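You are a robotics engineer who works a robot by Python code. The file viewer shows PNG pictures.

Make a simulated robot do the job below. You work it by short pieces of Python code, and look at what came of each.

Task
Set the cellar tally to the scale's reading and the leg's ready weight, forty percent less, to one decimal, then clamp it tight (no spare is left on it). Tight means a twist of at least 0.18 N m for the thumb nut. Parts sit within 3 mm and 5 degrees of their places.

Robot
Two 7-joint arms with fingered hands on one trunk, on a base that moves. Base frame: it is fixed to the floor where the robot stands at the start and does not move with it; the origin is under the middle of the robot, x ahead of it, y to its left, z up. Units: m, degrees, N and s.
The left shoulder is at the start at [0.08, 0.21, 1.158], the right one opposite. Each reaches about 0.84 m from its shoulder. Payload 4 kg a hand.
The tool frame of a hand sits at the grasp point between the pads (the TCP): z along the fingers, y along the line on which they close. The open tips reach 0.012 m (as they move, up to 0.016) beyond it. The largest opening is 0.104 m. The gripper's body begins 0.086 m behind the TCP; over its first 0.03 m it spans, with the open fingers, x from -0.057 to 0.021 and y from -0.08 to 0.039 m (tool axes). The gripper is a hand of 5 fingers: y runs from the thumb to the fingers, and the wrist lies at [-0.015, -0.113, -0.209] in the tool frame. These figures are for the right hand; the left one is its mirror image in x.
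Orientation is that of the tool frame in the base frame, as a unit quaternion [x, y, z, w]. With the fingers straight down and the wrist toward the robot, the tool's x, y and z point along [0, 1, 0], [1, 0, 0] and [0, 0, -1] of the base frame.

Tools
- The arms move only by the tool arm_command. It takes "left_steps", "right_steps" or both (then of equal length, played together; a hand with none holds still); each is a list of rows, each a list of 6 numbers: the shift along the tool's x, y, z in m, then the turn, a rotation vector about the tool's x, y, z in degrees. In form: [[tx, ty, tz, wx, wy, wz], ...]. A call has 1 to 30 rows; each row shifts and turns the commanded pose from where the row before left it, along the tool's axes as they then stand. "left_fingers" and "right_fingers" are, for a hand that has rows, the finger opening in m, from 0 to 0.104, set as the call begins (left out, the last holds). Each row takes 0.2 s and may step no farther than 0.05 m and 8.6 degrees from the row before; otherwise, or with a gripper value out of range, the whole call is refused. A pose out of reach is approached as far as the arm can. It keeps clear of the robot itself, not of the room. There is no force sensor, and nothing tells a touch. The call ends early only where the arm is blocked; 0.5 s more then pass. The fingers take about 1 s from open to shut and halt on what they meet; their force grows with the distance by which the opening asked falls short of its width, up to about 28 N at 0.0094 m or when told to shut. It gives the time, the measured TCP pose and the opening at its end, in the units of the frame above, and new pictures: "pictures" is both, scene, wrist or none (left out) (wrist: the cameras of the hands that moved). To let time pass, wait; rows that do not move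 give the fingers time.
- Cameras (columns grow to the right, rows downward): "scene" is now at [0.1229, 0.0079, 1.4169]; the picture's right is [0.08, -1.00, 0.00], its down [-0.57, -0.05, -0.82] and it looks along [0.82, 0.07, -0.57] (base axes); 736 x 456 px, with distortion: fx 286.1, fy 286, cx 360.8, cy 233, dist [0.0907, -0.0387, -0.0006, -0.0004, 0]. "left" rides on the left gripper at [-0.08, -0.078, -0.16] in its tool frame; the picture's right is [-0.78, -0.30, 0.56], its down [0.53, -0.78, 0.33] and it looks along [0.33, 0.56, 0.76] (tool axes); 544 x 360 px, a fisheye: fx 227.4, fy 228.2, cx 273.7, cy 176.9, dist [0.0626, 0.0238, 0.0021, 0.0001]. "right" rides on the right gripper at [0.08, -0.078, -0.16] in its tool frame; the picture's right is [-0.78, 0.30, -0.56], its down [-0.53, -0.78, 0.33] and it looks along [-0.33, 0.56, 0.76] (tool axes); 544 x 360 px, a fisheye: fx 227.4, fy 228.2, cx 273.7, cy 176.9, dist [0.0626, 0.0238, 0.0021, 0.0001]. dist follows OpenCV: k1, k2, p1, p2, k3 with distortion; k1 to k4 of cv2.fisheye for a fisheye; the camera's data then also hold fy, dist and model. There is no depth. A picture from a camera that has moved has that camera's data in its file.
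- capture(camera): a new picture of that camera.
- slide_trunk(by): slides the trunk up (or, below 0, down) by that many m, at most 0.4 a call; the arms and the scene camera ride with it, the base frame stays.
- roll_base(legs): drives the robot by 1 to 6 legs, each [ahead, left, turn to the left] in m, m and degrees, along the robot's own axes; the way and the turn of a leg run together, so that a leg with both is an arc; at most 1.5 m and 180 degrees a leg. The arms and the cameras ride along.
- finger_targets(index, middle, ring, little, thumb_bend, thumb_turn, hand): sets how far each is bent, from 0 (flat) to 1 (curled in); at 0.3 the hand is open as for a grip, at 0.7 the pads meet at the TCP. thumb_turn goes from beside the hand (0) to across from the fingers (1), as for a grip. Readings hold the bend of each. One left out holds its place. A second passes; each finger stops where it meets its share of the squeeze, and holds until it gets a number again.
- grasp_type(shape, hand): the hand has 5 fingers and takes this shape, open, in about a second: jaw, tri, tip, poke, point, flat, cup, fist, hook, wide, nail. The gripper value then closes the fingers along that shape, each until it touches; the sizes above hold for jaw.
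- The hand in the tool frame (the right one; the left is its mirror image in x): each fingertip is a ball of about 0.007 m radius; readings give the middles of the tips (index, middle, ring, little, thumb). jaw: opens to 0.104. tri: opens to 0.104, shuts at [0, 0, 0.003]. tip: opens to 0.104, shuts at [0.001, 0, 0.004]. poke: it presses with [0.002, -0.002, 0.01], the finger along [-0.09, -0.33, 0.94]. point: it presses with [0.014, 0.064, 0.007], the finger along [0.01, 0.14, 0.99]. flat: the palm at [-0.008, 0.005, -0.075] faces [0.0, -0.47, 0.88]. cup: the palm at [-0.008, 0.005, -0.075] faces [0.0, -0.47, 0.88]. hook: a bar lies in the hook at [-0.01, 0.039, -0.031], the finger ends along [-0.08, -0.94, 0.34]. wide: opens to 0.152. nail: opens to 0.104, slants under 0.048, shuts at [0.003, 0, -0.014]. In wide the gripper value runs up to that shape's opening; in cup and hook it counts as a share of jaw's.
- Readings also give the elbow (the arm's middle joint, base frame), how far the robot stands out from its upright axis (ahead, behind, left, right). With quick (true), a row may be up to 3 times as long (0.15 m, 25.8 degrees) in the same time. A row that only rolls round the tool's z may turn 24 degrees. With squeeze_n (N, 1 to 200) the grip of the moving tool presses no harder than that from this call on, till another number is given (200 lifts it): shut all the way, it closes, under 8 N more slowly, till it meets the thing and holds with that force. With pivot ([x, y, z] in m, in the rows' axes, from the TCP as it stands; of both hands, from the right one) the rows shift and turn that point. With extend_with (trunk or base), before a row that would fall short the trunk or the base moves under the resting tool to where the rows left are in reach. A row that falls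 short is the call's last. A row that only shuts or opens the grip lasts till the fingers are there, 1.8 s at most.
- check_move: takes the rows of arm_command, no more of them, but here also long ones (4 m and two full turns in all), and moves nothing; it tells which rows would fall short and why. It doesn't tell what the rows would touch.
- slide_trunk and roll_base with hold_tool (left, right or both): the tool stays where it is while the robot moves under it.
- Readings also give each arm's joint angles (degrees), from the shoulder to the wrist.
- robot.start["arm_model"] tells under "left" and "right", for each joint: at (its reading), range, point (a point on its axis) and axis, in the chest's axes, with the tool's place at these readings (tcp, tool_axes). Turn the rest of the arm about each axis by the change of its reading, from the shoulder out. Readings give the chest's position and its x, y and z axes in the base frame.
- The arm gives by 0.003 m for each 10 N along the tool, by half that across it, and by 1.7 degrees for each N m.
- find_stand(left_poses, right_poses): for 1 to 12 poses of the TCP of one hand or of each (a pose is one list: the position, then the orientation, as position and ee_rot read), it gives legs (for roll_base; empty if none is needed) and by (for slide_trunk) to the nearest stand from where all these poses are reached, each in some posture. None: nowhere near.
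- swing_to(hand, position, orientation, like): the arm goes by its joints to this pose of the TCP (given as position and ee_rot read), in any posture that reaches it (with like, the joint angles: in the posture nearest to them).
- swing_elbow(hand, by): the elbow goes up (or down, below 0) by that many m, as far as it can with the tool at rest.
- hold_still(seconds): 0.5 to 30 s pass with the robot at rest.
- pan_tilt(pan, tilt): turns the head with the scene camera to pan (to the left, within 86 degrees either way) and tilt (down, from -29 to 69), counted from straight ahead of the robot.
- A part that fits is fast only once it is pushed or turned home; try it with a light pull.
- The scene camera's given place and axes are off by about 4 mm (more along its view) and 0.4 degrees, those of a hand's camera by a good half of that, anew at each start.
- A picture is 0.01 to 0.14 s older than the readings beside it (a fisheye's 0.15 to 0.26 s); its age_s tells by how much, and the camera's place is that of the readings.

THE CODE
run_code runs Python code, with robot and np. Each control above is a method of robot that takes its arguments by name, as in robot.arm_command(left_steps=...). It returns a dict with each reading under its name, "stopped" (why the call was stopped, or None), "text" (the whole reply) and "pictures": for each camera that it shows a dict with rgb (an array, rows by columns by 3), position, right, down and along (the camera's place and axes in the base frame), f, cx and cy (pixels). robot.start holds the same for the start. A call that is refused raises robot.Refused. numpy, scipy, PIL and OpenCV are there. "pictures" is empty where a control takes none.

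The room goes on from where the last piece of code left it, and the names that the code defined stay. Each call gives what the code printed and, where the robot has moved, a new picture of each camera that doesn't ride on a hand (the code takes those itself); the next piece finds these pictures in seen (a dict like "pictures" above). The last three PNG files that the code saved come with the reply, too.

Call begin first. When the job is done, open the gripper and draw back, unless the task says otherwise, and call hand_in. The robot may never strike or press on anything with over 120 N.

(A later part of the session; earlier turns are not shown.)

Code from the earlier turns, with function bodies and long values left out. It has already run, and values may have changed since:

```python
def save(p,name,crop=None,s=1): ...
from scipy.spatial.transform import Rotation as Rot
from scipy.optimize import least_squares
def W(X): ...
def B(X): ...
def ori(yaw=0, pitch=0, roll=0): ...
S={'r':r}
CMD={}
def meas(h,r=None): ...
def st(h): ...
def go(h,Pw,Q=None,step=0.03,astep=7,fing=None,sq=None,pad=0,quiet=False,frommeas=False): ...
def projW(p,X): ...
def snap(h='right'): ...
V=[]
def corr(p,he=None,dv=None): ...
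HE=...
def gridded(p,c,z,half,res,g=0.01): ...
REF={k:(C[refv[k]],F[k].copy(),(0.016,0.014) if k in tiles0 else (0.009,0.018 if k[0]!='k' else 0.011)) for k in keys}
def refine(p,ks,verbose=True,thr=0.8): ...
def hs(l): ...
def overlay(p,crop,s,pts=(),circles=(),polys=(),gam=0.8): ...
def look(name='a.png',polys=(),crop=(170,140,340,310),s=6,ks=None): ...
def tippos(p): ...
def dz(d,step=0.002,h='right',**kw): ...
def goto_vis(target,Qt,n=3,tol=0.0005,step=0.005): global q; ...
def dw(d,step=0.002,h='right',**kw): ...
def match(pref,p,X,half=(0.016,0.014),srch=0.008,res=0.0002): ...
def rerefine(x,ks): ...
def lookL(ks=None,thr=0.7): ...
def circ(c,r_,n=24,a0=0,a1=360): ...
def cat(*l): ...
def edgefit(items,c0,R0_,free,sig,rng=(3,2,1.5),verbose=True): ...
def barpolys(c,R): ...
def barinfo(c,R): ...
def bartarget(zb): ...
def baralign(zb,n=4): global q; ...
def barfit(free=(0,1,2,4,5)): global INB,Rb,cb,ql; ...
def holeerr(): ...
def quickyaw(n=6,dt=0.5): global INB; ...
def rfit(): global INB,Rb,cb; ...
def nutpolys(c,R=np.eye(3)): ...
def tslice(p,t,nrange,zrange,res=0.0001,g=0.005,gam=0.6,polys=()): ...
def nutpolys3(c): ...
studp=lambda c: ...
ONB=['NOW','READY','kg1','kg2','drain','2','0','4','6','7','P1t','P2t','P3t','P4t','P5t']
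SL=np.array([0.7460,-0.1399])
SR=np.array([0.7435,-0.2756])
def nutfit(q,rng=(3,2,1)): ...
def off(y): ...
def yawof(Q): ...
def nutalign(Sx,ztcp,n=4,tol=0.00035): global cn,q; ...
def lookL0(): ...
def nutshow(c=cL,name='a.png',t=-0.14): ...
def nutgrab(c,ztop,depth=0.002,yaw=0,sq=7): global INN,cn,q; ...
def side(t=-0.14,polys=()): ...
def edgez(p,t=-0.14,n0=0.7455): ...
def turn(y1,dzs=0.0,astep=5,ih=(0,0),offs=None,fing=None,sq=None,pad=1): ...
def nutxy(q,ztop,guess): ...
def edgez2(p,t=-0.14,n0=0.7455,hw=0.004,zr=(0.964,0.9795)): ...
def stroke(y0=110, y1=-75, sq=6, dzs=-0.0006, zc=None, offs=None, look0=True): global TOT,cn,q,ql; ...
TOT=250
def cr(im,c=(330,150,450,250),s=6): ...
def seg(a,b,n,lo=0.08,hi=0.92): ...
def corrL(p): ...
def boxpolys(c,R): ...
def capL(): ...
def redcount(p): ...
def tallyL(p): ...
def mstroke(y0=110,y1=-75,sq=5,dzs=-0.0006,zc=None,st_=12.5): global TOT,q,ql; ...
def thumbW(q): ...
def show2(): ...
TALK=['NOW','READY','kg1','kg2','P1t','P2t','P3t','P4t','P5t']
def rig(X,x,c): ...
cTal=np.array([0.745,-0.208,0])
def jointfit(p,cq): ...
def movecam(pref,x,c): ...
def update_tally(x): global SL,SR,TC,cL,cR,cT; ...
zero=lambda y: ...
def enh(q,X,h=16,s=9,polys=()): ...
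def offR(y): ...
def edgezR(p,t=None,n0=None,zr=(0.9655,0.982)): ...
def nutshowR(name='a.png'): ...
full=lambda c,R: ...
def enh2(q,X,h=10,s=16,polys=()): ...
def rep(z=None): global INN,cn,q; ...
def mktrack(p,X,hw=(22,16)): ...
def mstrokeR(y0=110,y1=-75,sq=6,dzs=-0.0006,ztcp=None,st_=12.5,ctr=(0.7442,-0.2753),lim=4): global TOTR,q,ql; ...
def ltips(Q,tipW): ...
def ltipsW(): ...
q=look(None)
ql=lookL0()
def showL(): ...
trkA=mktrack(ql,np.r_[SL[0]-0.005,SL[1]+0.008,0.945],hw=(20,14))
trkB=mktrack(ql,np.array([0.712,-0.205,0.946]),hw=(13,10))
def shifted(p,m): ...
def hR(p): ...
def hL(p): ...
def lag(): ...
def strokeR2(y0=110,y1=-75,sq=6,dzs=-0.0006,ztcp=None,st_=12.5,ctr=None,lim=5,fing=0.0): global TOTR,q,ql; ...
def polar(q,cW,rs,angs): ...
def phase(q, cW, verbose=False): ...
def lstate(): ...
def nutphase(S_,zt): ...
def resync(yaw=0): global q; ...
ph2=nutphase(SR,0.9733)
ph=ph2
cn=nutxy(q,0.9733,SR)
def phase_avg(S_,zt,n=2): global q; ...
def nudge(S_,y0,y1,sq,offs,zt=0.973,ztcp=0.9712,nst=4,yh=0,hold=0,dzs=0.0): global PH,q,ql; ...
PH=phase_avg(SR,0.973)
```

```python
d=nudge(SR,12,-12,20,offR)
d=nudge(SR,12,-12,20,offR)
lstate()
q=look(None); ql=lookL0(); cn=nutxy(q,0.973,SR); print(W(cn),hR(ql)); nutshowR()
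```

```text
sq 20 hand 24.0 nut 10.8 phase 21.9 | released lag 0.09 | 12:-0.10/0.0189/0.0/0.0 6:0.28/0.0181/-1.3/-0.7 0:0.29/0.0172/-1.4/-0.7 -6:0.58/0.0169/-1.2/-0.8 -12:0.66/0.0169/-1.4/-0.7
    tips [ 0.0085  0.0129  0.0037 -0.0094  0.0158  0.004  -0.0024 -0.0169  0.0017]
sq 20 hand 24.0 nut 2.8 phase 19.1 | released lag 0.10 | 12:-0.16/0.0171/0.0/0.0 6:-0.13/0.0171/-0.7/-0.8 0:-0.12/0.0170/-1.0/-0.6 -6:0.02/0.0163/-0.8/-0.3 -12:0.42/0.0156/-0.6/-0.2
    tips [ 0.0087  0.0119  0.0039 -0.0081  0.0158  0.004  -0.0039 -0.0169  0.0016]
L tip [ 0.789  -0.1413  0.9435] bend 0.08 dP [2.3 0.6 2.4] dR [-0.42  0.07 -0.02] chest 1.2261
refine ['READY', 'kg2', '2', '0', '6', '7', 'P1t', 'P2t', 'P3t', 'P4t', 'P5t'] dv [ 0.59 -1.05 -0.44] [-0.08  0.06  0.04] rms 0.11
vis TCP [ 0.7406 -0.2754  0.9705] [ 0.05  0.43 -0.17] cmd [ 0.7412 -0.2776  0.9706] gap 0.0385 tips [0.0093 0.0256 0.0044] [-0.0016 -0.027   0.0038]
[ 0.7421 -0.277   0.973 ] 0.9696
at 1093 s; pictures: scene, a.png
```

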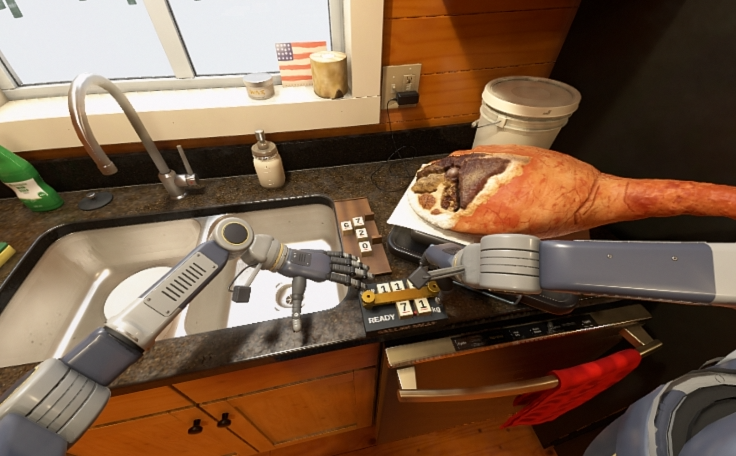

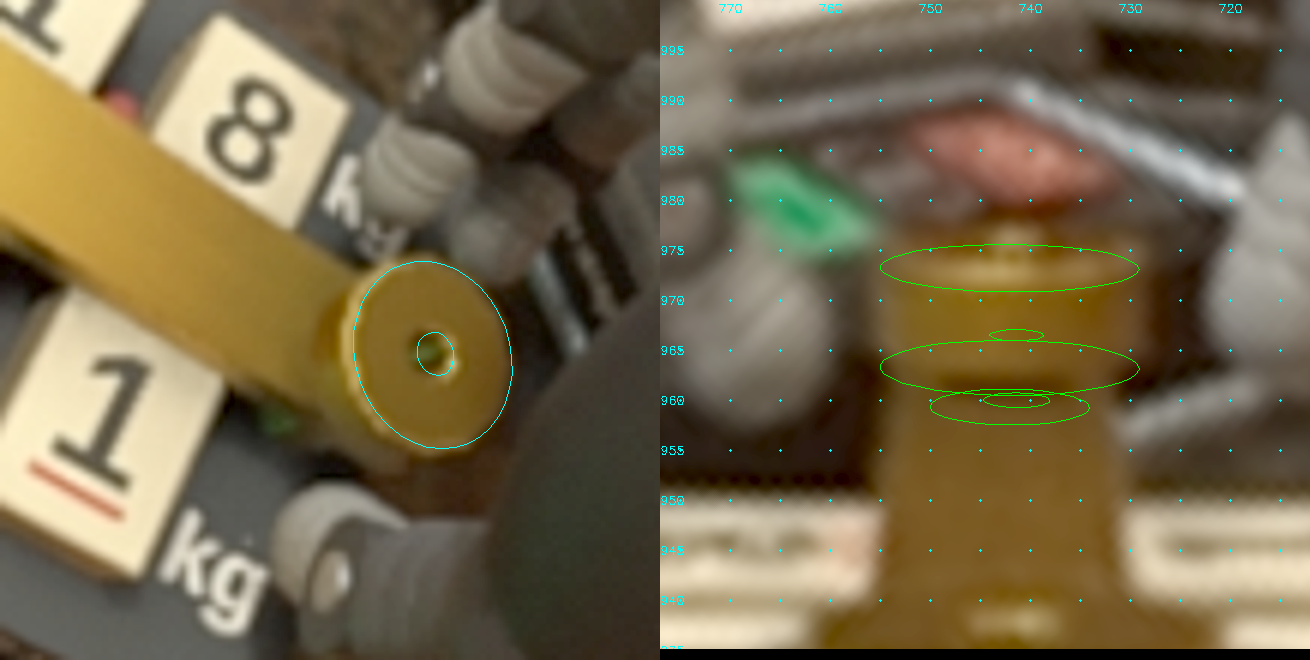

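```python
def lagv():
    P0,Q0=CMD['right']; Pm,Qm=meas('right'); return W(np.degrees(Rot.from_matrix(Qm@Q0.T).as_rotvec()))
def measure_stroke(S_,y0,y1,sq,offs,zt=0.973,ztcp=0.9715,nst=10,yh=0,base=True):
    global q,ql,PH
    P,Q=tippos(q); dw([S_[0]+0.0003-W(P)[0],S_[1]-W(P)[1],ztcp-P[2]])
    ys=np.linspace(y0,y1,nst+1)[1:]; res=[]
    for grip in ((False,True) if base else (True,)):
        turn(y0,astep=7,offs=offs)
        if grip: go('right',None,fing=0.0,sq=sq,pad=2,quiet=True)
        o=[]
        for y in ys:
            turn(y,astep=3,pad=1,offs=offs); o.append(lagv()[2])
            if grip:
                ql=capL(); m=trkA(ql); m2=trkB(ql)
                if abs(m[0]+1)>4 or abs(m2[0]+0.7)>4: print('ALARM',y,m,m2); break
        res.append(np.array(o)); print('grip' if grip else 'open',np.round(o,2))
    tp=np.array(S['r']['right_fingertips'])[[0,1,4]]; g=S['r']['right_finger_gap']
    go('right',None,fing=0.038,pad=2,quiet=True); l1=lagv()[2]
    turn(yh,astep=7,offs=offs)
    p2=phase_avg(S_,zt); d=(PH-p2+5)%30-5; PH=p2
    k=len(res[-1]); df=res[-1]-res[0][:k]
    print('sq',sq,'nut turned',round(d,1),'phase',p2,'released lag %.2f'%l1,'diff',np.round(df,2),'mean last half %.2f deg = %.2f Nm'%(df[k//2:].mean(),df[k//2:].mean()/1.7),'gap',g,tp.ravel())
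measure_stroke(SR,30,-30,20,offR)
lstate()
```

```text
open [ 0.06 -0.09  0.06 -0.08  0.35 -0.   -0.01 -0.    0.23  0.29]
grip [-0.04  0.27  0.47  0.34  0.61  0.48  0.48  0.56  0.96  0.86]
sq 20 nut turned 12.5 phase 6.6 released lag 0.19 diff [-0.1   0.36  0.41  0.41  0.25  0.48  0.49  0.56  0.73  0.57] mean last half 0.57 deg = 0.33 Nm gap 0.0189 [ 0.0079  0.0129  0.0032 -0.0098  0.0181  0.0045 -0.0015 -0.017   0.0008]
L tip [ 0.7879 -0.1408  0.943 ] bend 0.09 dP [3.2 0.6 1.9] dR [-0.42  0.06  0.1 ] chest 1.2337
at 1122 s; pictures: scene
```

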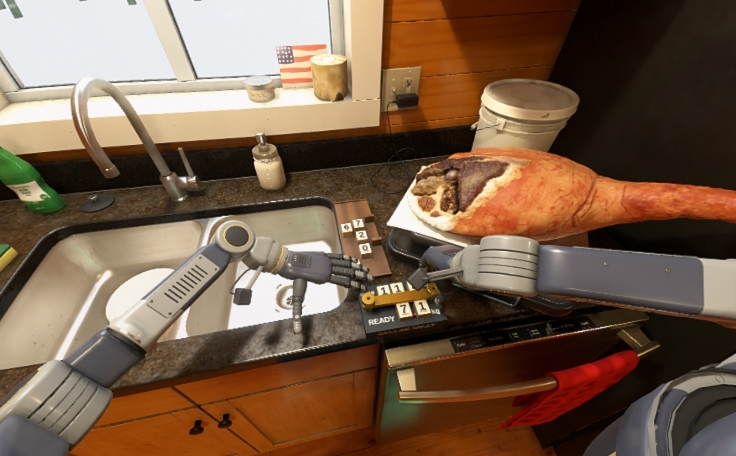

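```python
PHR=PH
dz(0.035,step=0.008)
q=look(None); resync()
go('right',[SL[0]-0.001,SL[1]-0.002,1.010],ori(0),step=0.015,fing=0.034,pad=1)
DR3=[]
for y in (0,-30,-60,-78,-40,0,30,60,90,112,60,0):
    if y!=round(yawof(CMD['right'][1])):
        if not turn(y,offs=zero,astep=6): break
    q=refine(snap(),ONB); P,Q=tippos(q); DR3.append((y,W(P)-W(CMD['right'][0]),W(P)-W(meas('right')[0]),q))
for d in DR3: print(d[0],(d[1]*1000).round(1),(d[2]*1000).round(1))
lstate(); st('right'); ql=lookL0(); print(trkA(ql),trkB(ql))
save(hs([q['rgb'],ql['rgb']]),'a.png')
```

```text
refine ['READY', 'kg1', 'kg2', '2', '0', '6', '7', 'P1t', 'P2t', 'P3t', 'P4t', 'P5t'] dv [-0.32 -0.23 -0.16] [-0.06  0.05  0.04] rms 0.1
vis TCP [ 0.7416 -0.2752  1.006 ] [-0.04  0.58 -0.22] cmd [ 0.7423 -0.2774  1.0065] gap 0.04 tips [0.0093 0.025  0.0028] [-0.0005 -0.0265  0.0023]
refine ['READY', 'kg1', 'kg2', '2', '0', '6', '7', 'P1t', 'P2t', 'P3t', 'P4t', 'P5t'] dv [ 0.37 -0.41 -0.09] [-0.01 -0.01  0.01] rms 0.11
vis TCP [ 0.7418 -0.2752  1.0066] [0.46 0.11 0.16] cmd [ 0.7411 -0.2773  1.006 ] gap 0.04 tips [0.0093 0.025  0.0028] [-0.0005 -0.0265  0.0023]
right t 1127.7 W [ 0.7422 -0.1382  1.0107] yaw/.. [ 0.4 -0.   0.2] gap 0.0334 J [36.4, 96.0, -96.2, 123.4, 54.0, -80.8, 92.2] stopped None
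refine ['NOW', 'READY', '2', '6', '7', 'P1t', 'P5t'] dv [ 0.13 -0.62  0.57] [-0.01 -0.    0.01] rms 0.07
refine ['NOW', '2', '0', '6', '7'] dv [-0.41 -1.21 -0.81] [-0.01  0.03 -0.02] rms 0.05
refine ['NOW', '2', '0', '6', '7', 'P1t'] dv [-0.81 -0.34  0.26] [-0.    0.    0.02] rms 0.05
refine ['2', '0', '6', '7', 'P1t', 'P2t', 'P3t'] dv [-0.68  0.79  0.46] [ 0.01 -0.    0.05] rms 0.05
refine ['NOW', '2', '0', '6', '7'] dv [ 0.62 -0.88  0.37] [-0.01  0.01  0.05] rms 0.09
refine ['NOW', 'READY', '2', '6', '7', 'P1t', 'P5t'] dv [ 1.72 -0.01 -0.33] [-0.01  0.01  0.02] rms 0.08
refine ['READY', 'P3t', 'P4t', 'P5t'] dv [ 0.58 -0.99  0.55] [-0.02 -0.    0.07] rms 0.11
refine ['READY', 'P2t', 'P3t', 'P4t', 'P5t'] dv [0.36 0.41 0.35] [-0.01 -0.01  0.14] rms 0.12
refine ['READY', 'kg2', '2', '0', 'P1t', 'P2t', 'P3t', 'P4t', 'P5t'] dv [ 1.93  0.54 -0.21] [-0.02  0.01  0.1 ] rms 0.13
refine ['READY', 'kg2', '0', 'P1t', 'P2t', 'P3t', 'P4t', 'P5t'] dv [ 0.39  1.12 -0.  ] [-0.02  0.01  0.12] rms 0.12
refine ['READY', 'P2t', 'P3t', 'P4t', 'P5t'] dv [1.59 0.09 0.45] [-0.01 -0.01  0.1 ] rms 0.08
refine ['NOW', 'READY', '2', '6', '7', 'P1t', 'P5t'] dv [ 0.08  0.46 -1.03] [-0.    0.01 -0.01] rms 0.07
0 [-0.1  2.2  0.1] [ 1.  -1.1 -0.8]
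-30 [-1.1  2.6  0.5] [ 0.2 -0.9 -0.3]
-60 [-1.4  3.4  1.1] [-0.9  1.   0.8]
-78 [-1.6  3.4  1.2] [-1.   1.2  0.8]
-40 [-1.   3.3  0.3] [-0.5  0.7  0.5]
0 [-0.9  2.2  0.9] [ 2.   0.2 -0.5]
30 [0.9 2.4 1.3] [ 1.8  0.8 -0.4]
60 [0.5 2.8 1.4] [1.  1.3 1. ]
90 [-0.2  3.4  1.4] [0.7 1.8 1.5]
112 [-0.2  3.9  1.3] [0.6 2.2 1.2]
60 [0.3 3.5 1.1] [ 1.3  1.1 -0.5]
0 [-0.2  2.3  0.5] [ 1.1 -0.8 -0.4]
L tip [ 0.7892 -0.14    0.9432] bend 0.09 dP [3.3 1.1 1.9] dR [-0.53  0.05  0.1 ] chest 1.2339
right t 1151.9 W [ 0.7424 -0.1384  1.0109] yaw/.. [ 0.1 -0.1  0.1] gap 0.0334 J [35.9, 98.7, -98.1, 123.3, 55.0, -78.6, 94.2] stopped None
(-0.8291301727294922, -2.5261058807373047, 0.8263701796531677) (-0.9687747955322266, -2.1935577392578125, 0.8453603386878967)
at 1152 s; pictures: scene, a.png
```

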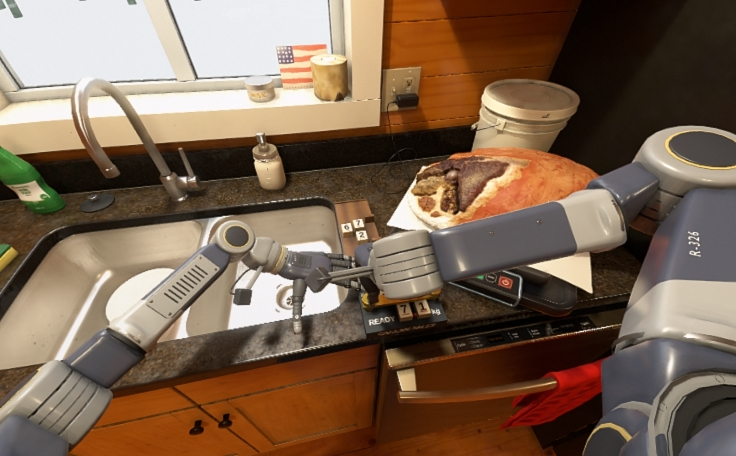

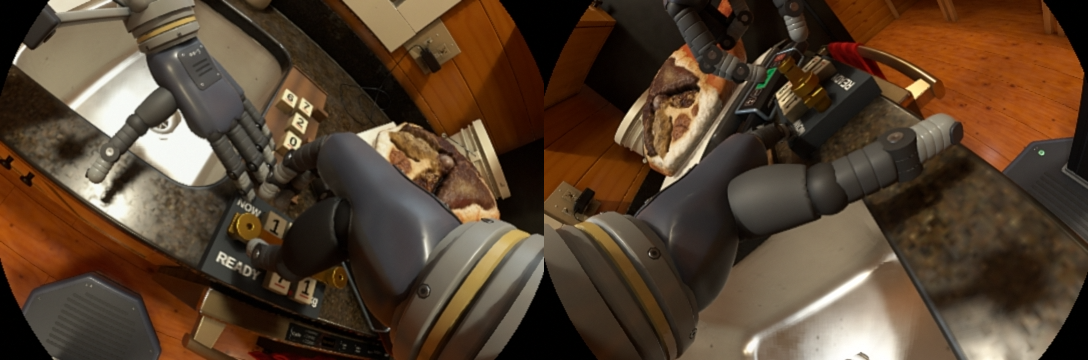

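```python
YS3=[-78,-60,-35,0,30,60,90,112]; OFN3=np.array([-1.6,-1.4,-1.0,-0.3,0.5,0.4,-0.1,-0.2])/1000; OFT3=np.array([3.4,3.3,2.9,2.3,2.5,3.1,3.4,3.9])/1000
def offL(y): return np.array([np.interp(y,YS3,OFN3),np.interp(y,YS3,OFT3),np.interp(y,[-78,-30,0,30,112],[1.2,0.5,0.5,1.2,1.3])/1000])
def tal(p=None):
    p=p or snap(); cq=corr(p,HE,np.zeros(6)); ob=[]
    for k in ONB:
        pref,X0,half=REF[k]; uv=projW(cq,X0)[0]
        if not(12<uv[0]<532 and 12<uv[1]<348): continue
        X,mx=match(pref,cq,X0,half,srch=0.007)
        if mx>0.78: ob.append((k,X0,projW(cq,X)[0]))
    nt=sum(o[0] in TALK for o in ob)
    def f(x):
        Xs=[rig(X0,x[6:9],cTal) if k in TALK else X0 for k,X0,_ in ob]
        return np.r_[np.ravel((projW(corr(p,HE,x[:6]),Xs)-np.array([o[2] for o in ob]))/0.15),x[:3]/0.0006,x[3:6]/0.001,x[6:]/0.05]
    x=least_squares(f,np.zeros(9),loss='soft_l1',x_scale=0.001).x if ob else np.zeros(9)
    return x[6:9],nt
x,nt=tal(); print(x*[1000,1000,57.3],nt)
cn=nutxy(q,0.9745,SL); print(W(cn))
goto_vis([SL[0]+0.0003,SL[1],0.990],ori(0),n=2,step=0.006)
goto_vis([SL[0]+0.0003,SL[1],0.9738],ori(0),n=2,step=0.003)
cn=nutxy(q,0.9745,SL); print(W(cn)); ql=lookL0(); lstate()
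PH=phase_avg(SL,0.9745); print(PH)
save(hs([overlay(q,(200,140,320,260),6,polys=nutpolys3(cn)[:1],gam=0.65),overlay(ql,(215,40,335,160),6,gam=0.6)]),'a.png')
```

```text
[-0.2303 -0.1979 -0.1432] 4
[ 0.7444 -0.1393  0.9745]
refine ['READY', '2', '6', '7', 'P5t'] dv [ 0.64 -1.13 -0.36] [-0.03  0.03 -0.02] rms 0.09
vis TCP [ 0.7447 -0.1396  0.9904] [0.24 0.04 0.19] cmd [ 0.7451 -0.1419  0.9895] gap 0.0334 tips [0.0085 0.0246 0.0038] [-0.0005 -0.025   0.0033]
refine ['2', '0', '6', '7', 'P5t'] dv [ 1.77 -0.71 -0.43] [-0.01  0.03  0.02] rms 0.05
vis TCP [ 0.7445 -0.1393  0.9737] [-0.35  0.23  0.14] cmd [ 0.7452 -0.1418  0.9728] gap 0.0334 tips [0.0085 0.0246 0.0038] [-0.0005 -0.025   0.0033]
[ 0.7451 -0.1394  0.9745]
L tip [ 0.7889 -0.1401  0.9429] bend 0.09 dP [3.3 1.1 1.9] dR [-0.53  0.05  0.1 ] chest 1.2326
4.2
at 1158 s; pictures: scene, a.png
```

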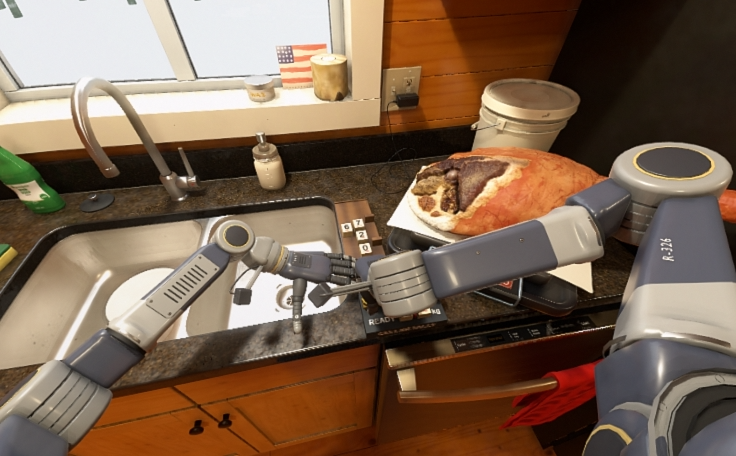

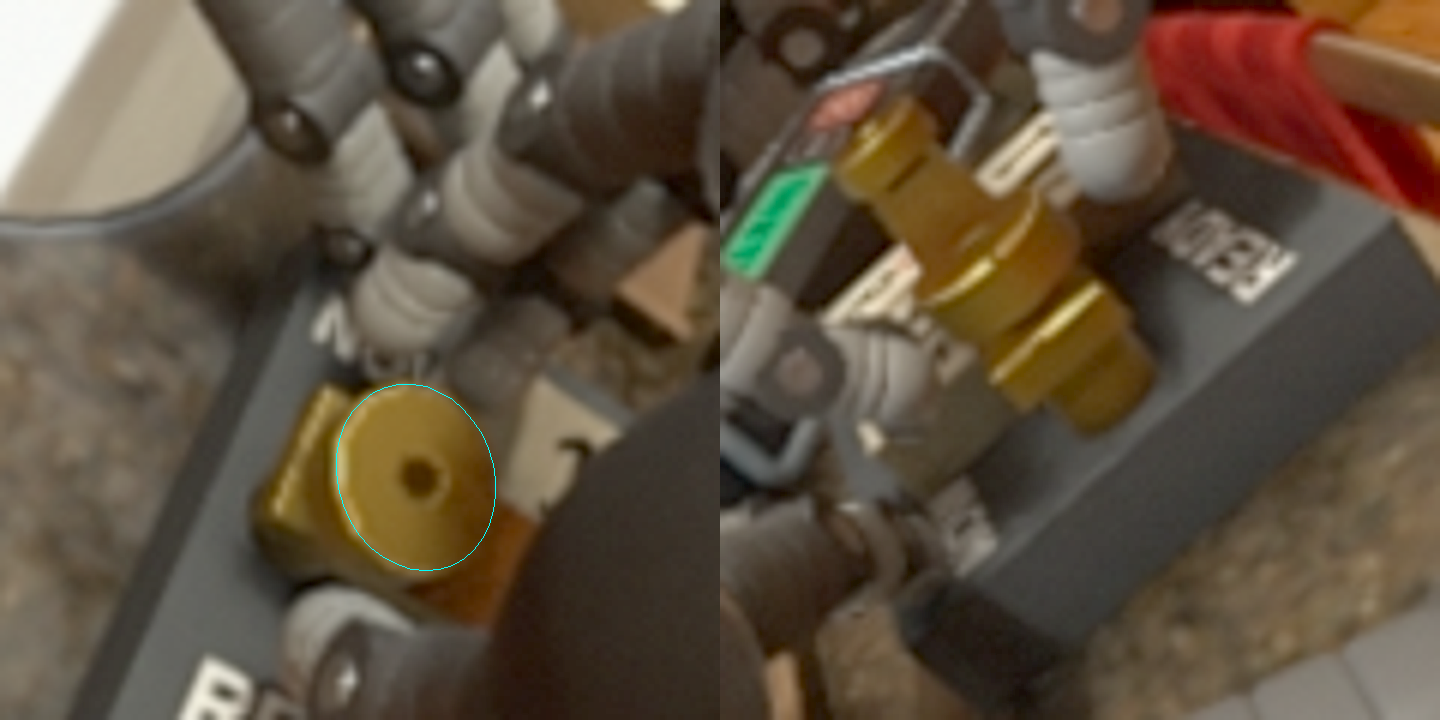

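```python
trkN=mktrack(ql,np.r_[SR,0.966],hw=(9,9)); trkY=mktrack(ql,np.array([0.713,-0.158,0.938]),hw=(16,11))
def watch():
    global ql
    ql=capL(); a=trkN(ql,20); b=trkY(ql,12)
    if a[2]>0.7:
        d=np.hypot(a[0]-b[0],a[1]-b[1]); return (d<4 and np.hypot(b[0],b[1])<5),'%.1f,%.1f/%.1f'%(a[0]-b[0],a[1]-b[1],b[0])
    x,nt=tal(); return (nt>=2 and abs(np.degrees(x[2]))<2.5),'[%.1f deg %d]'%(np.degrees(x[2]),nt)
def strokeL(y0=112,y1=-78,sq=6,dzs=-0.0005,ztcp=0.9735,st_=12,zt=0.9735):
    global TOT,q,ql,PH
    P,Q=tippos(q); dw([SL[0]+0.0003-W(P)[0],SL[1]-W(P)[1],ztcp-P[2]])
    if not turn(y0,astep=7,offs=offL): return False
    go('right',None,fing=0.0,sq=sq,pad=1,quiet=True); g0=S['r']['right_finger_gap']
    n=int(np.ceil((y0-y1)/st_)); out=[]; ok=True
    for y in np.linspace(y0,y1,n+1)[1:]:
        if not turn(y,dzs=dzs/n,astep=6.5,pad=0,offs=offL): ok=False; break
        lg=lag(); ok,s_=watch(); out.append('%d: %s L%.2f'%(y,s_,lg))
        if not ok: print('ALARM at',y); break
    TOT+=y0-y
    print(' | '.join(out)); print('gap',g0,S['r']['right_finger_gap'])
    go('right',None,fing=0.034,pad=1,quiet=True)
    if not ok: return False
    turn(0,astep=7,offs=offL); p2=phase_avg(SL,zt); ql=lookL0()
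    print('TOT',TOT,'h',hL2(ql),'turned mod30',round((PH-p2)%30,1),'of',(y0-y1)%30,'vis',W(tippos(q)[0])); PH=p2; lstate()
    return True
def hL2(p):
    m=trkY(p,12); zs,v=edgez2(shifted(p,m),SL[1],SL[0],zr=(0.965,0.977)); return float(zs[v.argmax()].round(4))
print(hL2(ql))
for i in range(2):
    if not strokeL(ztcp=0.9736-0.0004*i): break
save(hs([overlay(q,(200,140,320,260),6,gam=0.65),overlay(ql,(215,40,335,160),6,gam=0.6)]),'a.png')
```

```text
0.9698
ALARM at -66.125
100: [-0.4 deg 6] L0.10 | 88: [-0.3 deg 5] L0.01 | 76: [-0.4 deg 3] L0.29 | 64: [-0.6 deg 4] L0.57 | 52: [-0.3 deg 4] L0.18 | 40: 0.3,-0.2/-0.1 L0.21 | 28: 0.1,-0.3/-0.1 L0.11 | 17: 0.2,-0.1/0.0 L0.09 | 5: 0.3,-0.1/-0.1 L0.07 | -6: 0.1,-0.1/0.1 L-0.15 | -18: 0.1,-0.1/0.1 L0.05 | -30: 0.2,0.0/-0.0 L0.21 | -42: 0.6,0.0/-0.3 L0.04 | -54: 0.1,-0.0/-0.0 L0.32 | -66: [0.0 deg 0] L0.32
gap 0.0197 0.0182
at 1182 s; pictures: scene, a.png
```

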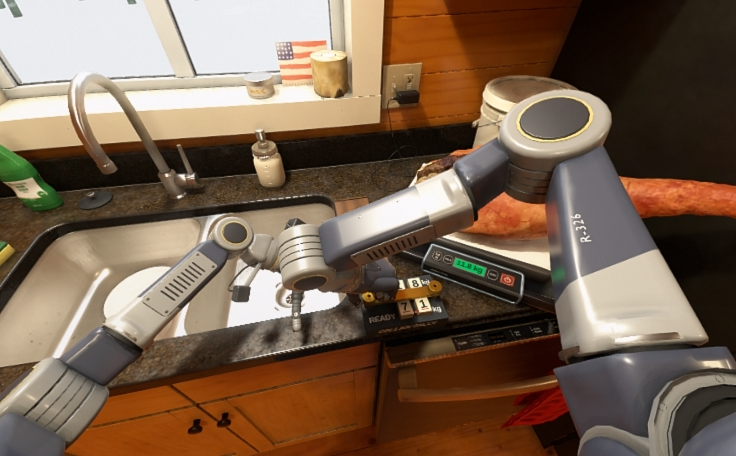

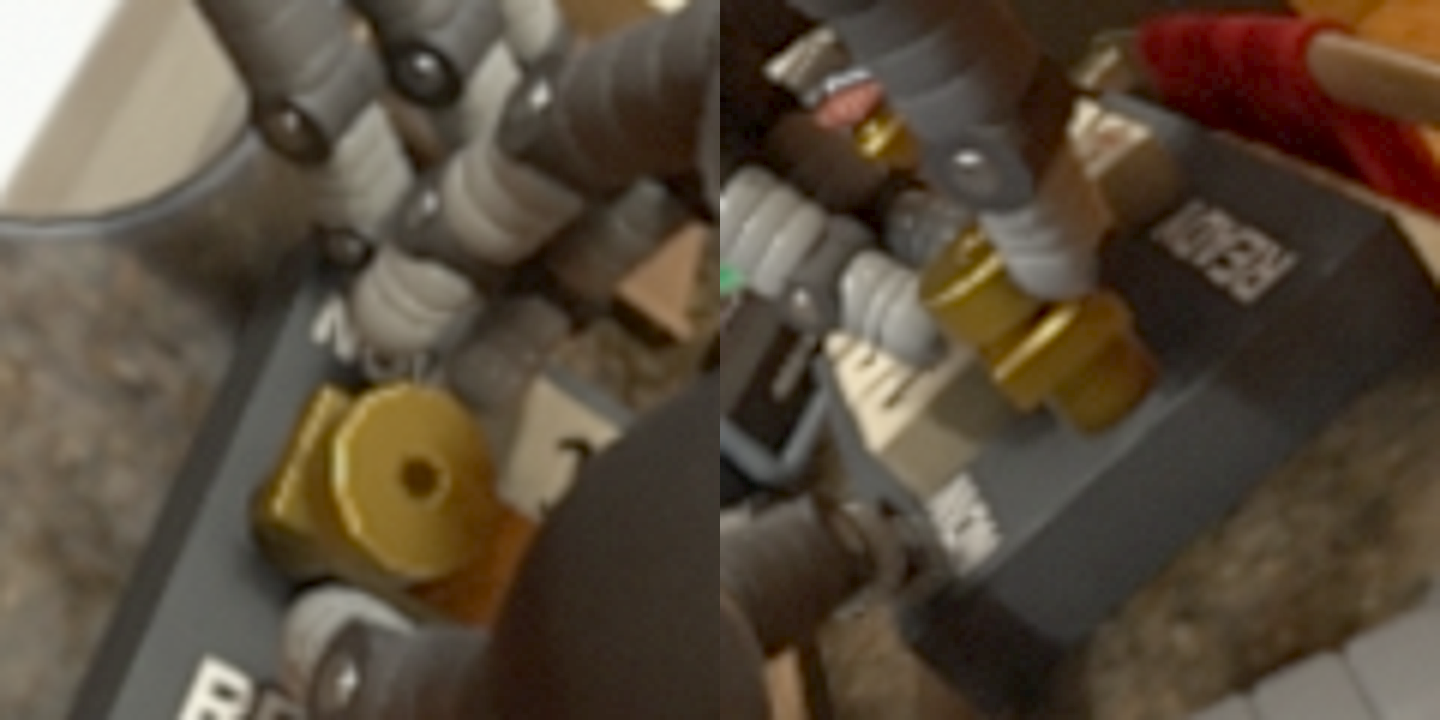

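```python
turn(0,astep=7,offs=offL); p2=phase_avg(SL,0.974); ql=lookL0(); print('h',hL2(ql),'turned',round((PH-p2)%30,1),'of',178%30); PH=p2
for i in range(2):
    if not strokeL(y1=-54,ztcp=0.9733-0.0003*i): break
save(hs([overlay(q,(200,140,320,260),6,gam=0.65),overlay(ql,(215,40,335,160),6,gam=0.6)]),'a.png')
```

```text
h 0.9717 turned 17.5 of 28
100: [-0.3 deg 6] L0.33 | 88: [-0.3 deg 5] L-0.03 | 76: [-0.4 deg 3] L0.35 | 64: [-0.5 deg 4] L0.62 | 52: [-0.5 deg 4] L0.20 | 40: [-0.4 deg 4] L0.35 | 29: 0.4,-0.3/-0.6 L-0.01 | 17: 0.6,-0.1/-0.7 L0.10 | 5: 0.4,-0.1/-0.5 L0.16 | -6: 0.4,-0.1/-0.5 L0.16 | -18: 0.4,-0.1/-0.5 L-0.14 | -30: 0.1,-0.0/-0.0 L-0.00 | -42: 0.6,0.3/-0.6 L-0.04 | -54: 0.1,0.1/-0.2 L0.22
gap 0.0196 0.0199
TOT 1704.125 h 0.9709 turned mod30 19.4 of 16 vis [ 0.7445 -0.1398  0.9721]
L tip [ 0.787  -0.1383  0.943 ] bend 0.09 dP [1.1 2.6 1.7] dR [-0.53  0.05  0.1 ] chest 1.222
100: [-0.2 deg 6] L0.22 | 88: [-0.3 deg 5] L0.20 | 76: [-0.5 deg 3] L0.58 | 64: [-0.8 deg 4] L0.62 | 52: [-0.7 deg 4] L0.54 | 40: [-0.6 deg 4] L0.46 | 29: 0.5,-0.5/-0.6 L0.50 | 17: 0.7,-0.6/-0.7 L0.52 | 5: 0.5,-0.3/-0.5 L0.16 | -6: 0.5,-0.4/-0.5 L0.57 | -18: 0.4,-0.4/-0.4 L0.26 | -30: 0.5,-0.2/-0.3 L0.32 | -42: 0.6,-0.4/-0.2 L0.32 | -54: 0.4,-0.0/-0.6 L0.07
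gap 0.0184 0.0156
TOT 1870.125 h 0.9719 turned mod30 16.8 of 16 vis [ 0.7443 -0.1389  0.9724]
L tip [ 0.7883 -0.1389  0.9424] bend 0.09 dP [2.7 1.5 0.6] dR [-0.53  0.07 -0.02] chest 1.2117
at 1238 s; pictures: scene, a.png
```

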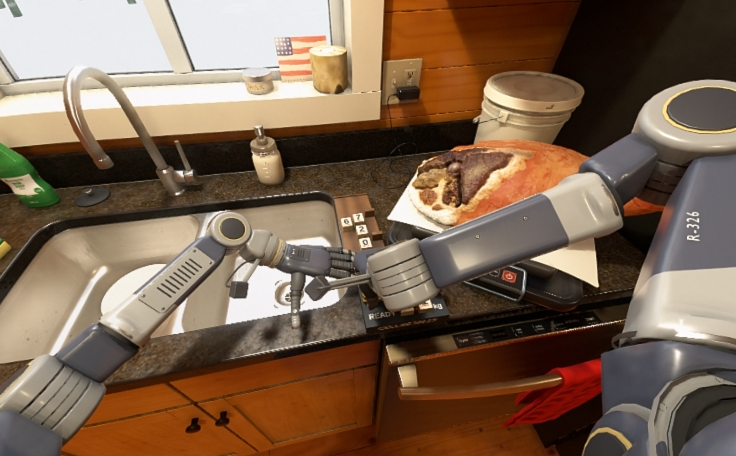

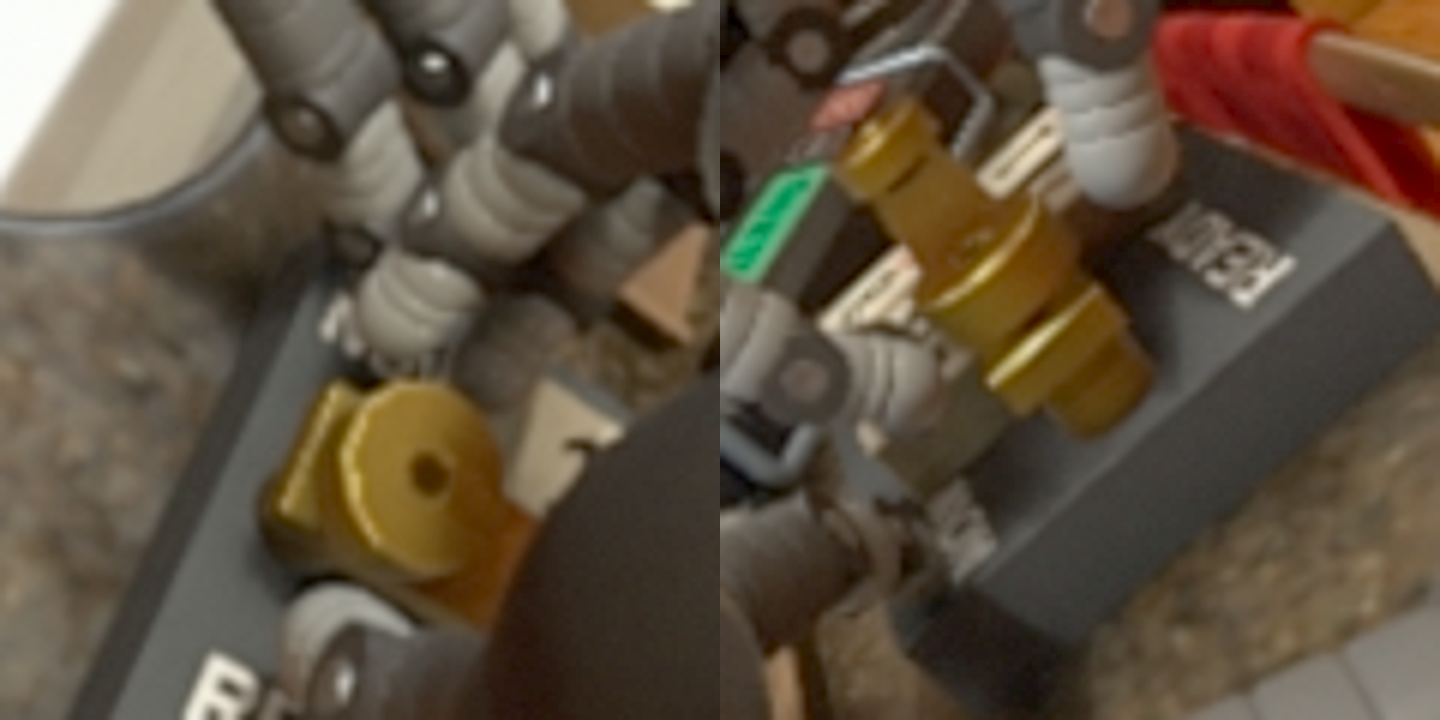

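```python
def mstrokeL(y0,y1,sq,zt=0.973,ztcp=0.9715,nst=4,base=False):
    global q,ql,PH
    P,Q=tippos(q); dw([SL[0]+0.0003-W(P)[0],SL[1]-W(P)[1],ztcp-P[2]])
    ys=np.linspace(y0,y1,nst+1)[1:]; res=[]; ws=[]
    for grip in ((False,True) if base else (True,)):
        turn(y0,astep=7,offs=offL)
        if grip: go('right',None,fing=0.0,sq=sq,pad=2,quiet=True)
        o=[]
        for y in ys:
            turn(y,astep=3,pad=1,offs=offL); o.append(lagv()[2])
            if grip:
                ok,s_=watch(); ws.append(s_)
                if not ok: print('ALARM',y); break
        res.append(np.array(o)); print('grip' if grip else 'open',np.round(o,2))
    print(ws)
    tp=np.array(S['r']['right_fingertips'])[[0,1,4]]; g=S['r']['right_finger_gap']
    go('right',None,fing=0.034,pad=2,quiet=True); l1=lagv()[2]
    turn(0,astep=7,offs=offL)
    p2=phase_avg(SL,zt); d=(PH-p2+5)%30-5; PH=p2
    k=len(res[-1]); df=res[-1]-(res[0][:k] if base else l1)
    print('sq',sq,'hand',y0-y,'nut turned',round(d,1),'phase',p2,'released lag %.2f'%l1,'diff',np.round(df,2),'mean last half %.2f deg = %.2f Nm'%(df[k//2:].mean(),df[k//2:].mean()/1.7),'gap',g,tp.ravel())
    return d
PH=phase_avg(SL,0.973); print(PH)
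d=mstrokeL(10,-10,7)
d=mstrokeL(10,-10,12)
lstate()
```

```text
10.2
grip [0.03 0.19 0.38 0.02]
['0.6,-0.3/-0.4', '0.6,-0.4/-0.5', '0.6,-0.4/-0.5', '0.5,-0.3/-0.3']
sq 7 hand 20.0 nut turned 0.6 phase 9.6 released lag 0.02 diff [0.01 0.17 0.36 0.  ] mean last half 0.18 deg = 0.11 Nm gap 0.0206 [ 0.009   0.0141  0.0047 -0.0086  0.0173  0.0026  0.0009 -0.0185  0.0021]
grip [-0.22  0.35  0.22  0.34]
['0.6,-0.4/-0.5', '0.7,-0.4/-0.5', '0.5,-0.3/-0.4', '0.5,-0.4/-0.5']
sq 12 hand 20.0 nut turned 0.0 phase 9.6 released lag 0.02 diff [-0.24  0.33  0.2   0.32] mean last half 0.26 deg = 0.15 Nm gap 0.017 [ 0.0093  0.013   0.0047 -0.008   0.0166  0.0051 -0.0018 -0.0174  0.003 ]
L tip [ 0.7882 -0.139   0.9423] bend 0.09 dP [2.7 1.4 0.5] dR [-0.53  0.07 -0.02] chest 1.2135
at 1259 s; pictures: scene
```

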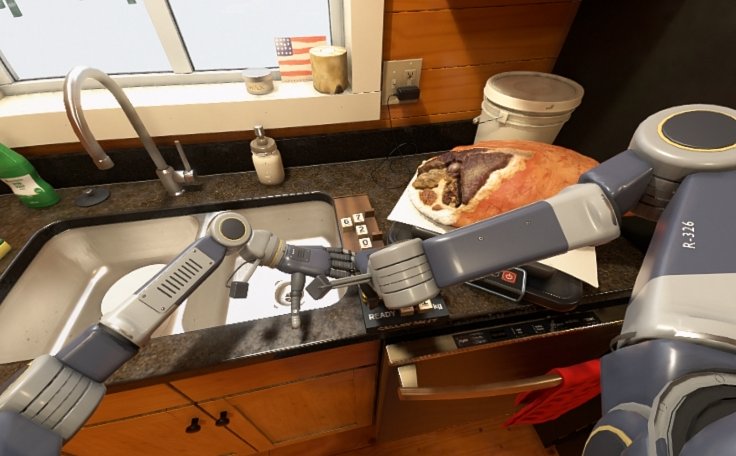

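```python
dz(-0.0012,step=0.0006,h='left'); lstate()
ql=lookL0(); trkN=mktrack(ql,np.r_[SR,0.966],hw=(9,9)); trkY=mktrack(ql,np.array([0.713,-0.158,0.938]),hw=(16,11))
d=mstrokeL(30,-30,20,nst=12,base=True)
lstate()
save(hs([overlay(q,(200,140,320,260),6,gam=0.65),overlay(ql,(215,40,335,160),6,gam=0.6)]),'a.png')
```

```text
L tip [ 0.7874 -0.1392  0.9434] bend 0.09 dP [2.  1.  2.6] dR [-0.53  0.07 -0.02] chest 1.2135
open [ 0.19 -0.29 -0.01  0.15  0.03  0.03  0.22  0.18  0.08  0.21  0.1  -0.13]
grip [0.24 0.37 0.55 0.4  0.35 0.35 0.22 0.34 0.08 0.62 0.26 0.54]
['0.2,-0.0/-0.3', '0.2,-0.0/-0.3', '0.1,-0.1/-0.3', '0.5,-0.2/-0.3', '0.3,-0.1/-0.2', '0.4,-0.3/-0.3', '0.3,-0.3/-0.3', '0.0,-0.2/-0.5', '-0.2,0.5/-0.5', '0.7,0.1/-0.8', '-0.1,0.4/-0.6', '0.1,0.6/-0.7']
sq 20 hand 60.0 nut turned 12.3 phase 27.3 released lag 0.13 diff [0.05 0.67 0.57 0.25 0.32 0.32 0.   0.16 0.   0.41 0.16 0.67] mean last half 0.23 deg = 0.14 Nm gap 0.0147 [ 0.0089  0.01    0.0021 -0.0075  0.0169  0.0045 -0.002  -0.0172  0.0037]
L tip [ 0.7877 -0.1393  0.9419] bend 0.09 dP [2.1 2.2 1.4] dR [-0.53  0.05  0.1 ] chest 1.2095
at 1291 s; pictures: scene, a.png
```

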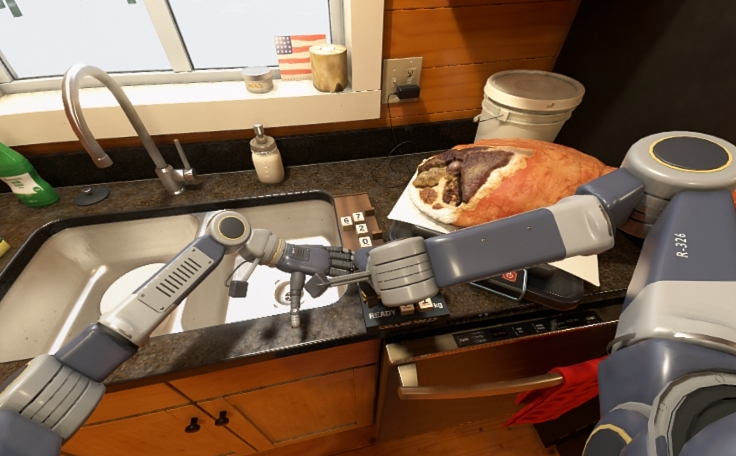

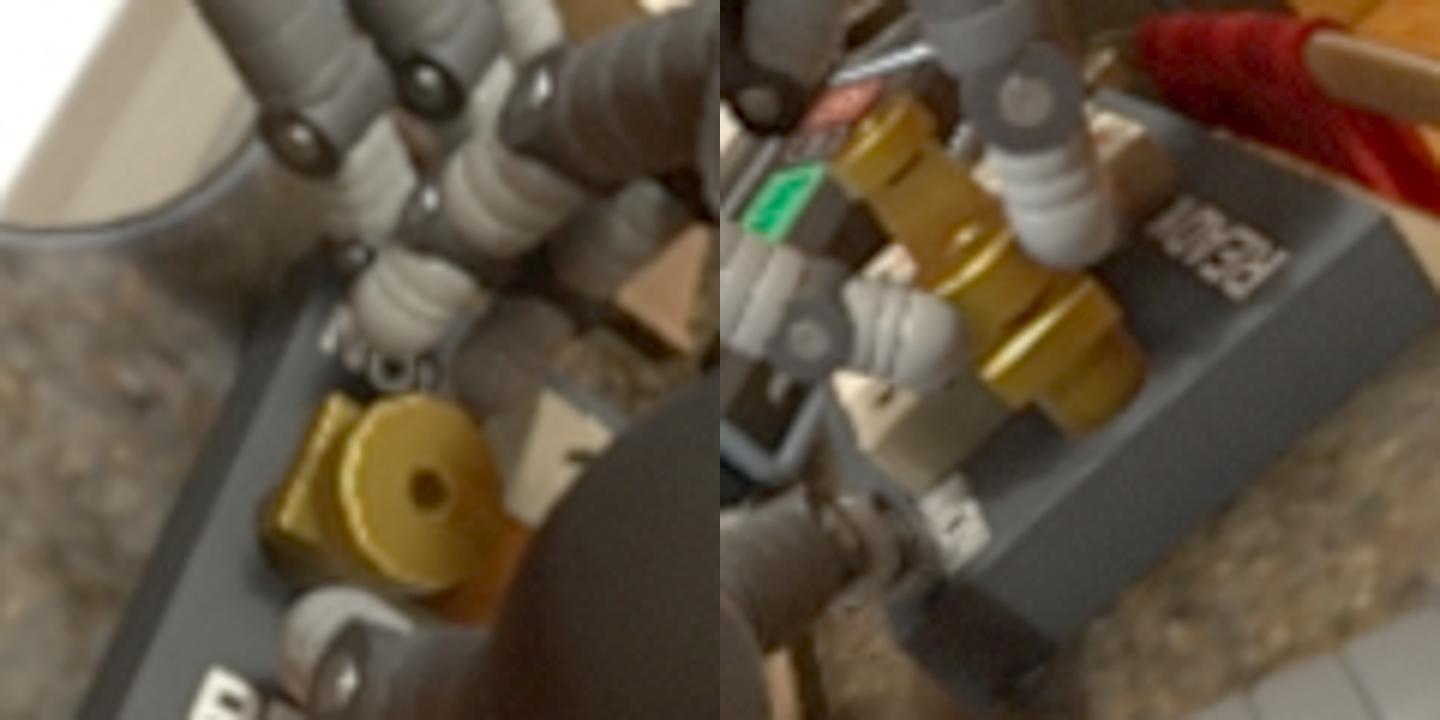

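```python
d=mstrokeL(18,-18,28,nst=9,base=True)
d=mstrokeL(18,-18,28,nst=9,base=True)
lstate()
save(hs([overlay(q,(200,140,320,260),6,gam=0.65),overlay(ql,(215,40,335,160),6,gam=0.6)]),'a.png')
```

```text
open [ 0.06  0.05 -0.08  0.23  0.06 -0.    0.02  0.21 -0.  ]
grip [ 0.06  0.31  0.75  0.49  0.47  0.89  0.92  0.86 -0.25]
['0.0,-0.2/-0.4', '0.1,-0.2/-0.5', '0.4,-0.2/-0.8', '0.4,-0.2/-0.7', '0.3,-0.1/-0.6', '0.1,0.3/-0.6', '-0.0,0.3/-0.6', '-0.1,0.3/-0.5', '[2.0 deg 3]']
sq 28 hand 36.0 nut turned -1.2 phase 28.5 released lag -0.09 diff [ 0.    0.25  0.83  0.25  0.41  0.89  0.89  0.65 -0.25] mean last half 0.52 deg = 0.31 Nm gap 0.0057 [ 0.0063  0.007   0.0029 -0.0145  0.0054  0.001   0.0163  0.0102 -0.0067]
open [-0.04  0.05  0.34  0.07  0.06  0.16  0.02  0.21  0.08]
ALARM 14.0
grip [0.47]
['-2.3,3.5/1.8']
sq 28 hand 4.0 nut turned 1.3 phase 27.2 released lag 0.06 diff [0.51] mean last half 0.51 deg = 0.30 Nm gap 0.0123 [ 0.0036  0.0096  0.0041 -0.0096  0.0132  0.0041 -0.0017 -0.0204  0.003 ]
L tip [ 0.7848 -0.1394  0.9437] bend 0.08 dP [0.4 1.1 2.3] dR [-0.53  0.04  0.21] chest 1.2147
at 1335 s; pictures: scene, a.png
```

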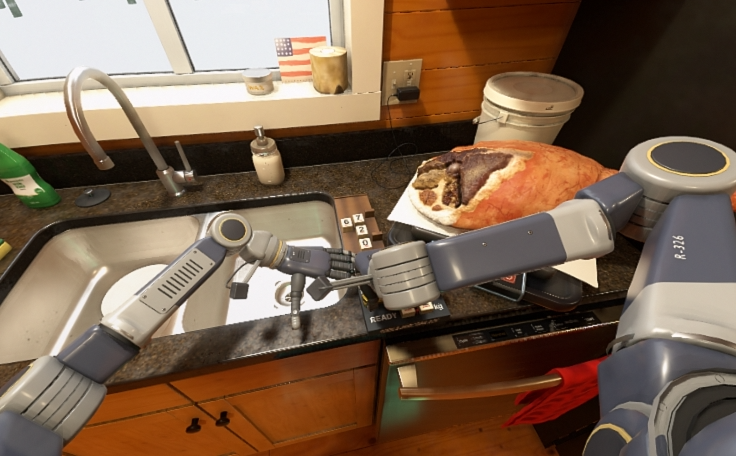

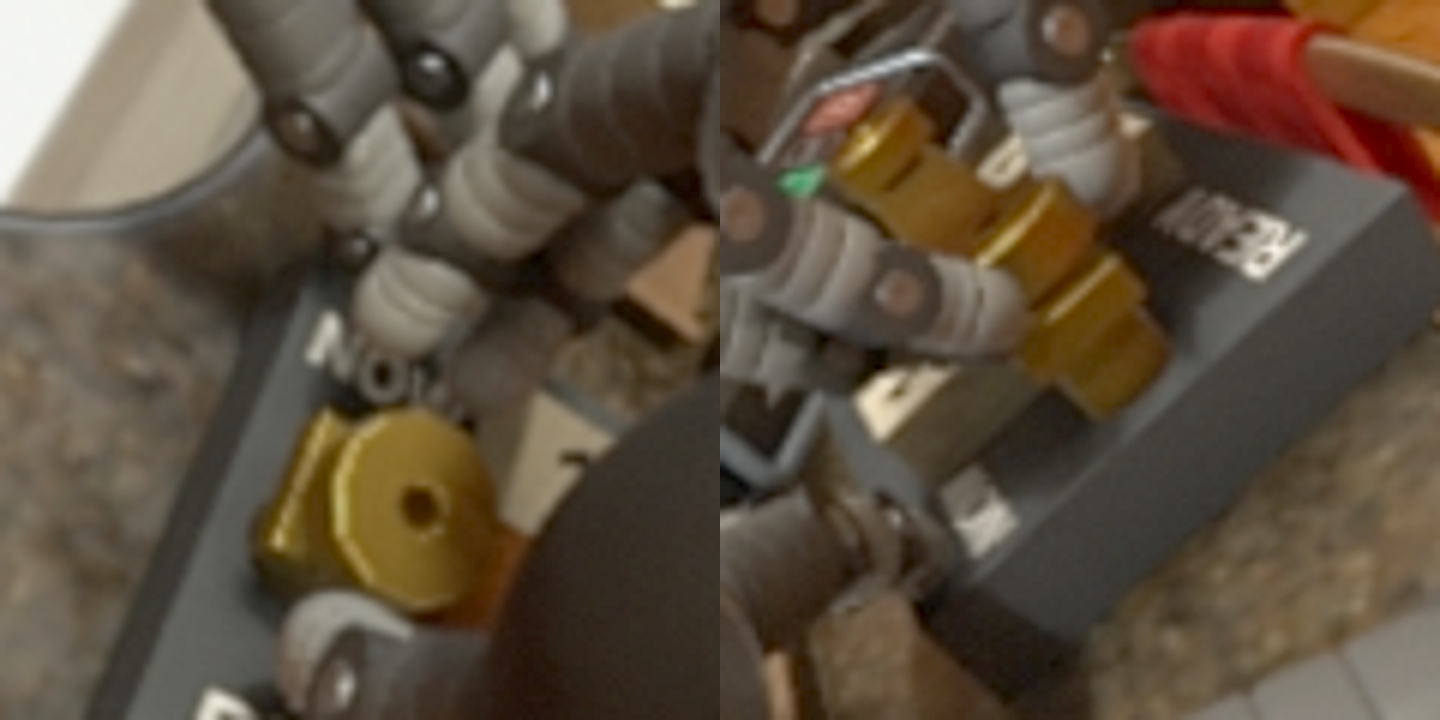

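```python
pLast=V[-1]
dz(0.035,step=0.008)
go('right',[0.745,-0.27,1.04],ori(0),step=0.015,pad=1,quiet=True)
p=snap(); x,nt=tal(p); print(x*[1000,1000,57.3],nt)
update_tally(x); ROT=np.degrees(x[2])
x,nt=tal(p); print(x*[1000,1000,57.3],nt); update_tally(x); ROT+=np.degrees(x[2])
q=look(None); print(SL,SR,ROT)
print('left nut phase',phase(q,np.r_[SL,0.9725]),'in close view',phase(refine(pLast,ONB),np.r_[SL,0.9725]),'right',phase(q,np.r_[SR,0.9725]),'was L 27.3, R',PHR)
save(gridded(q,np.array([0.745,-0.21,0.952]),0.952,(0.075,0.11),0.0002),'a.png')
lstate()
```

```text
[-2.8443 -0.334   1.7611] 9
[-0.0027  0.0193 -0.0099] 9
refine ['NOW', 'READY', 'kg1', 'kg2', '2', '0', '6', '7', 'P1t', 'P2t', 'P3t', 'P4t', 'P5t'] dv [-0.54  0.42 -0.58] [-0.01  0.03  0.02] rms 0.11
vis TCP [ 0.7457 -0.2647  1.0409] [0.23 0.05 0.22] cmd [ 0.745 -0.27   1.04 ] gap 0.0356 tips [0.0077 0.0241 0.0037] [-0.0003 -0.0256  0.0033]
[ 0.7397 -0.1399] [ 0.7407 -0.2756] 1.7510719814271973
refine ['READY', '2', '0', '6', '7', 'P5t'] dv [ 0.76 -0.07  0.2 ] [-0.01 -0.   -0.03] rms 0.07
left nut phase (15.0, 0.088) in close view (13.7, 0.098) right (5.4, 0.076) was L 27.3, R 6.6
L tip [ 0.7849 -0.1397  0.9439] bend 0.09 dP [0.5 0.8 2.5] dR [-0.54  0.15  0.22] chest 1.2115
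at 1340 s; pictures: scene, a.png
```

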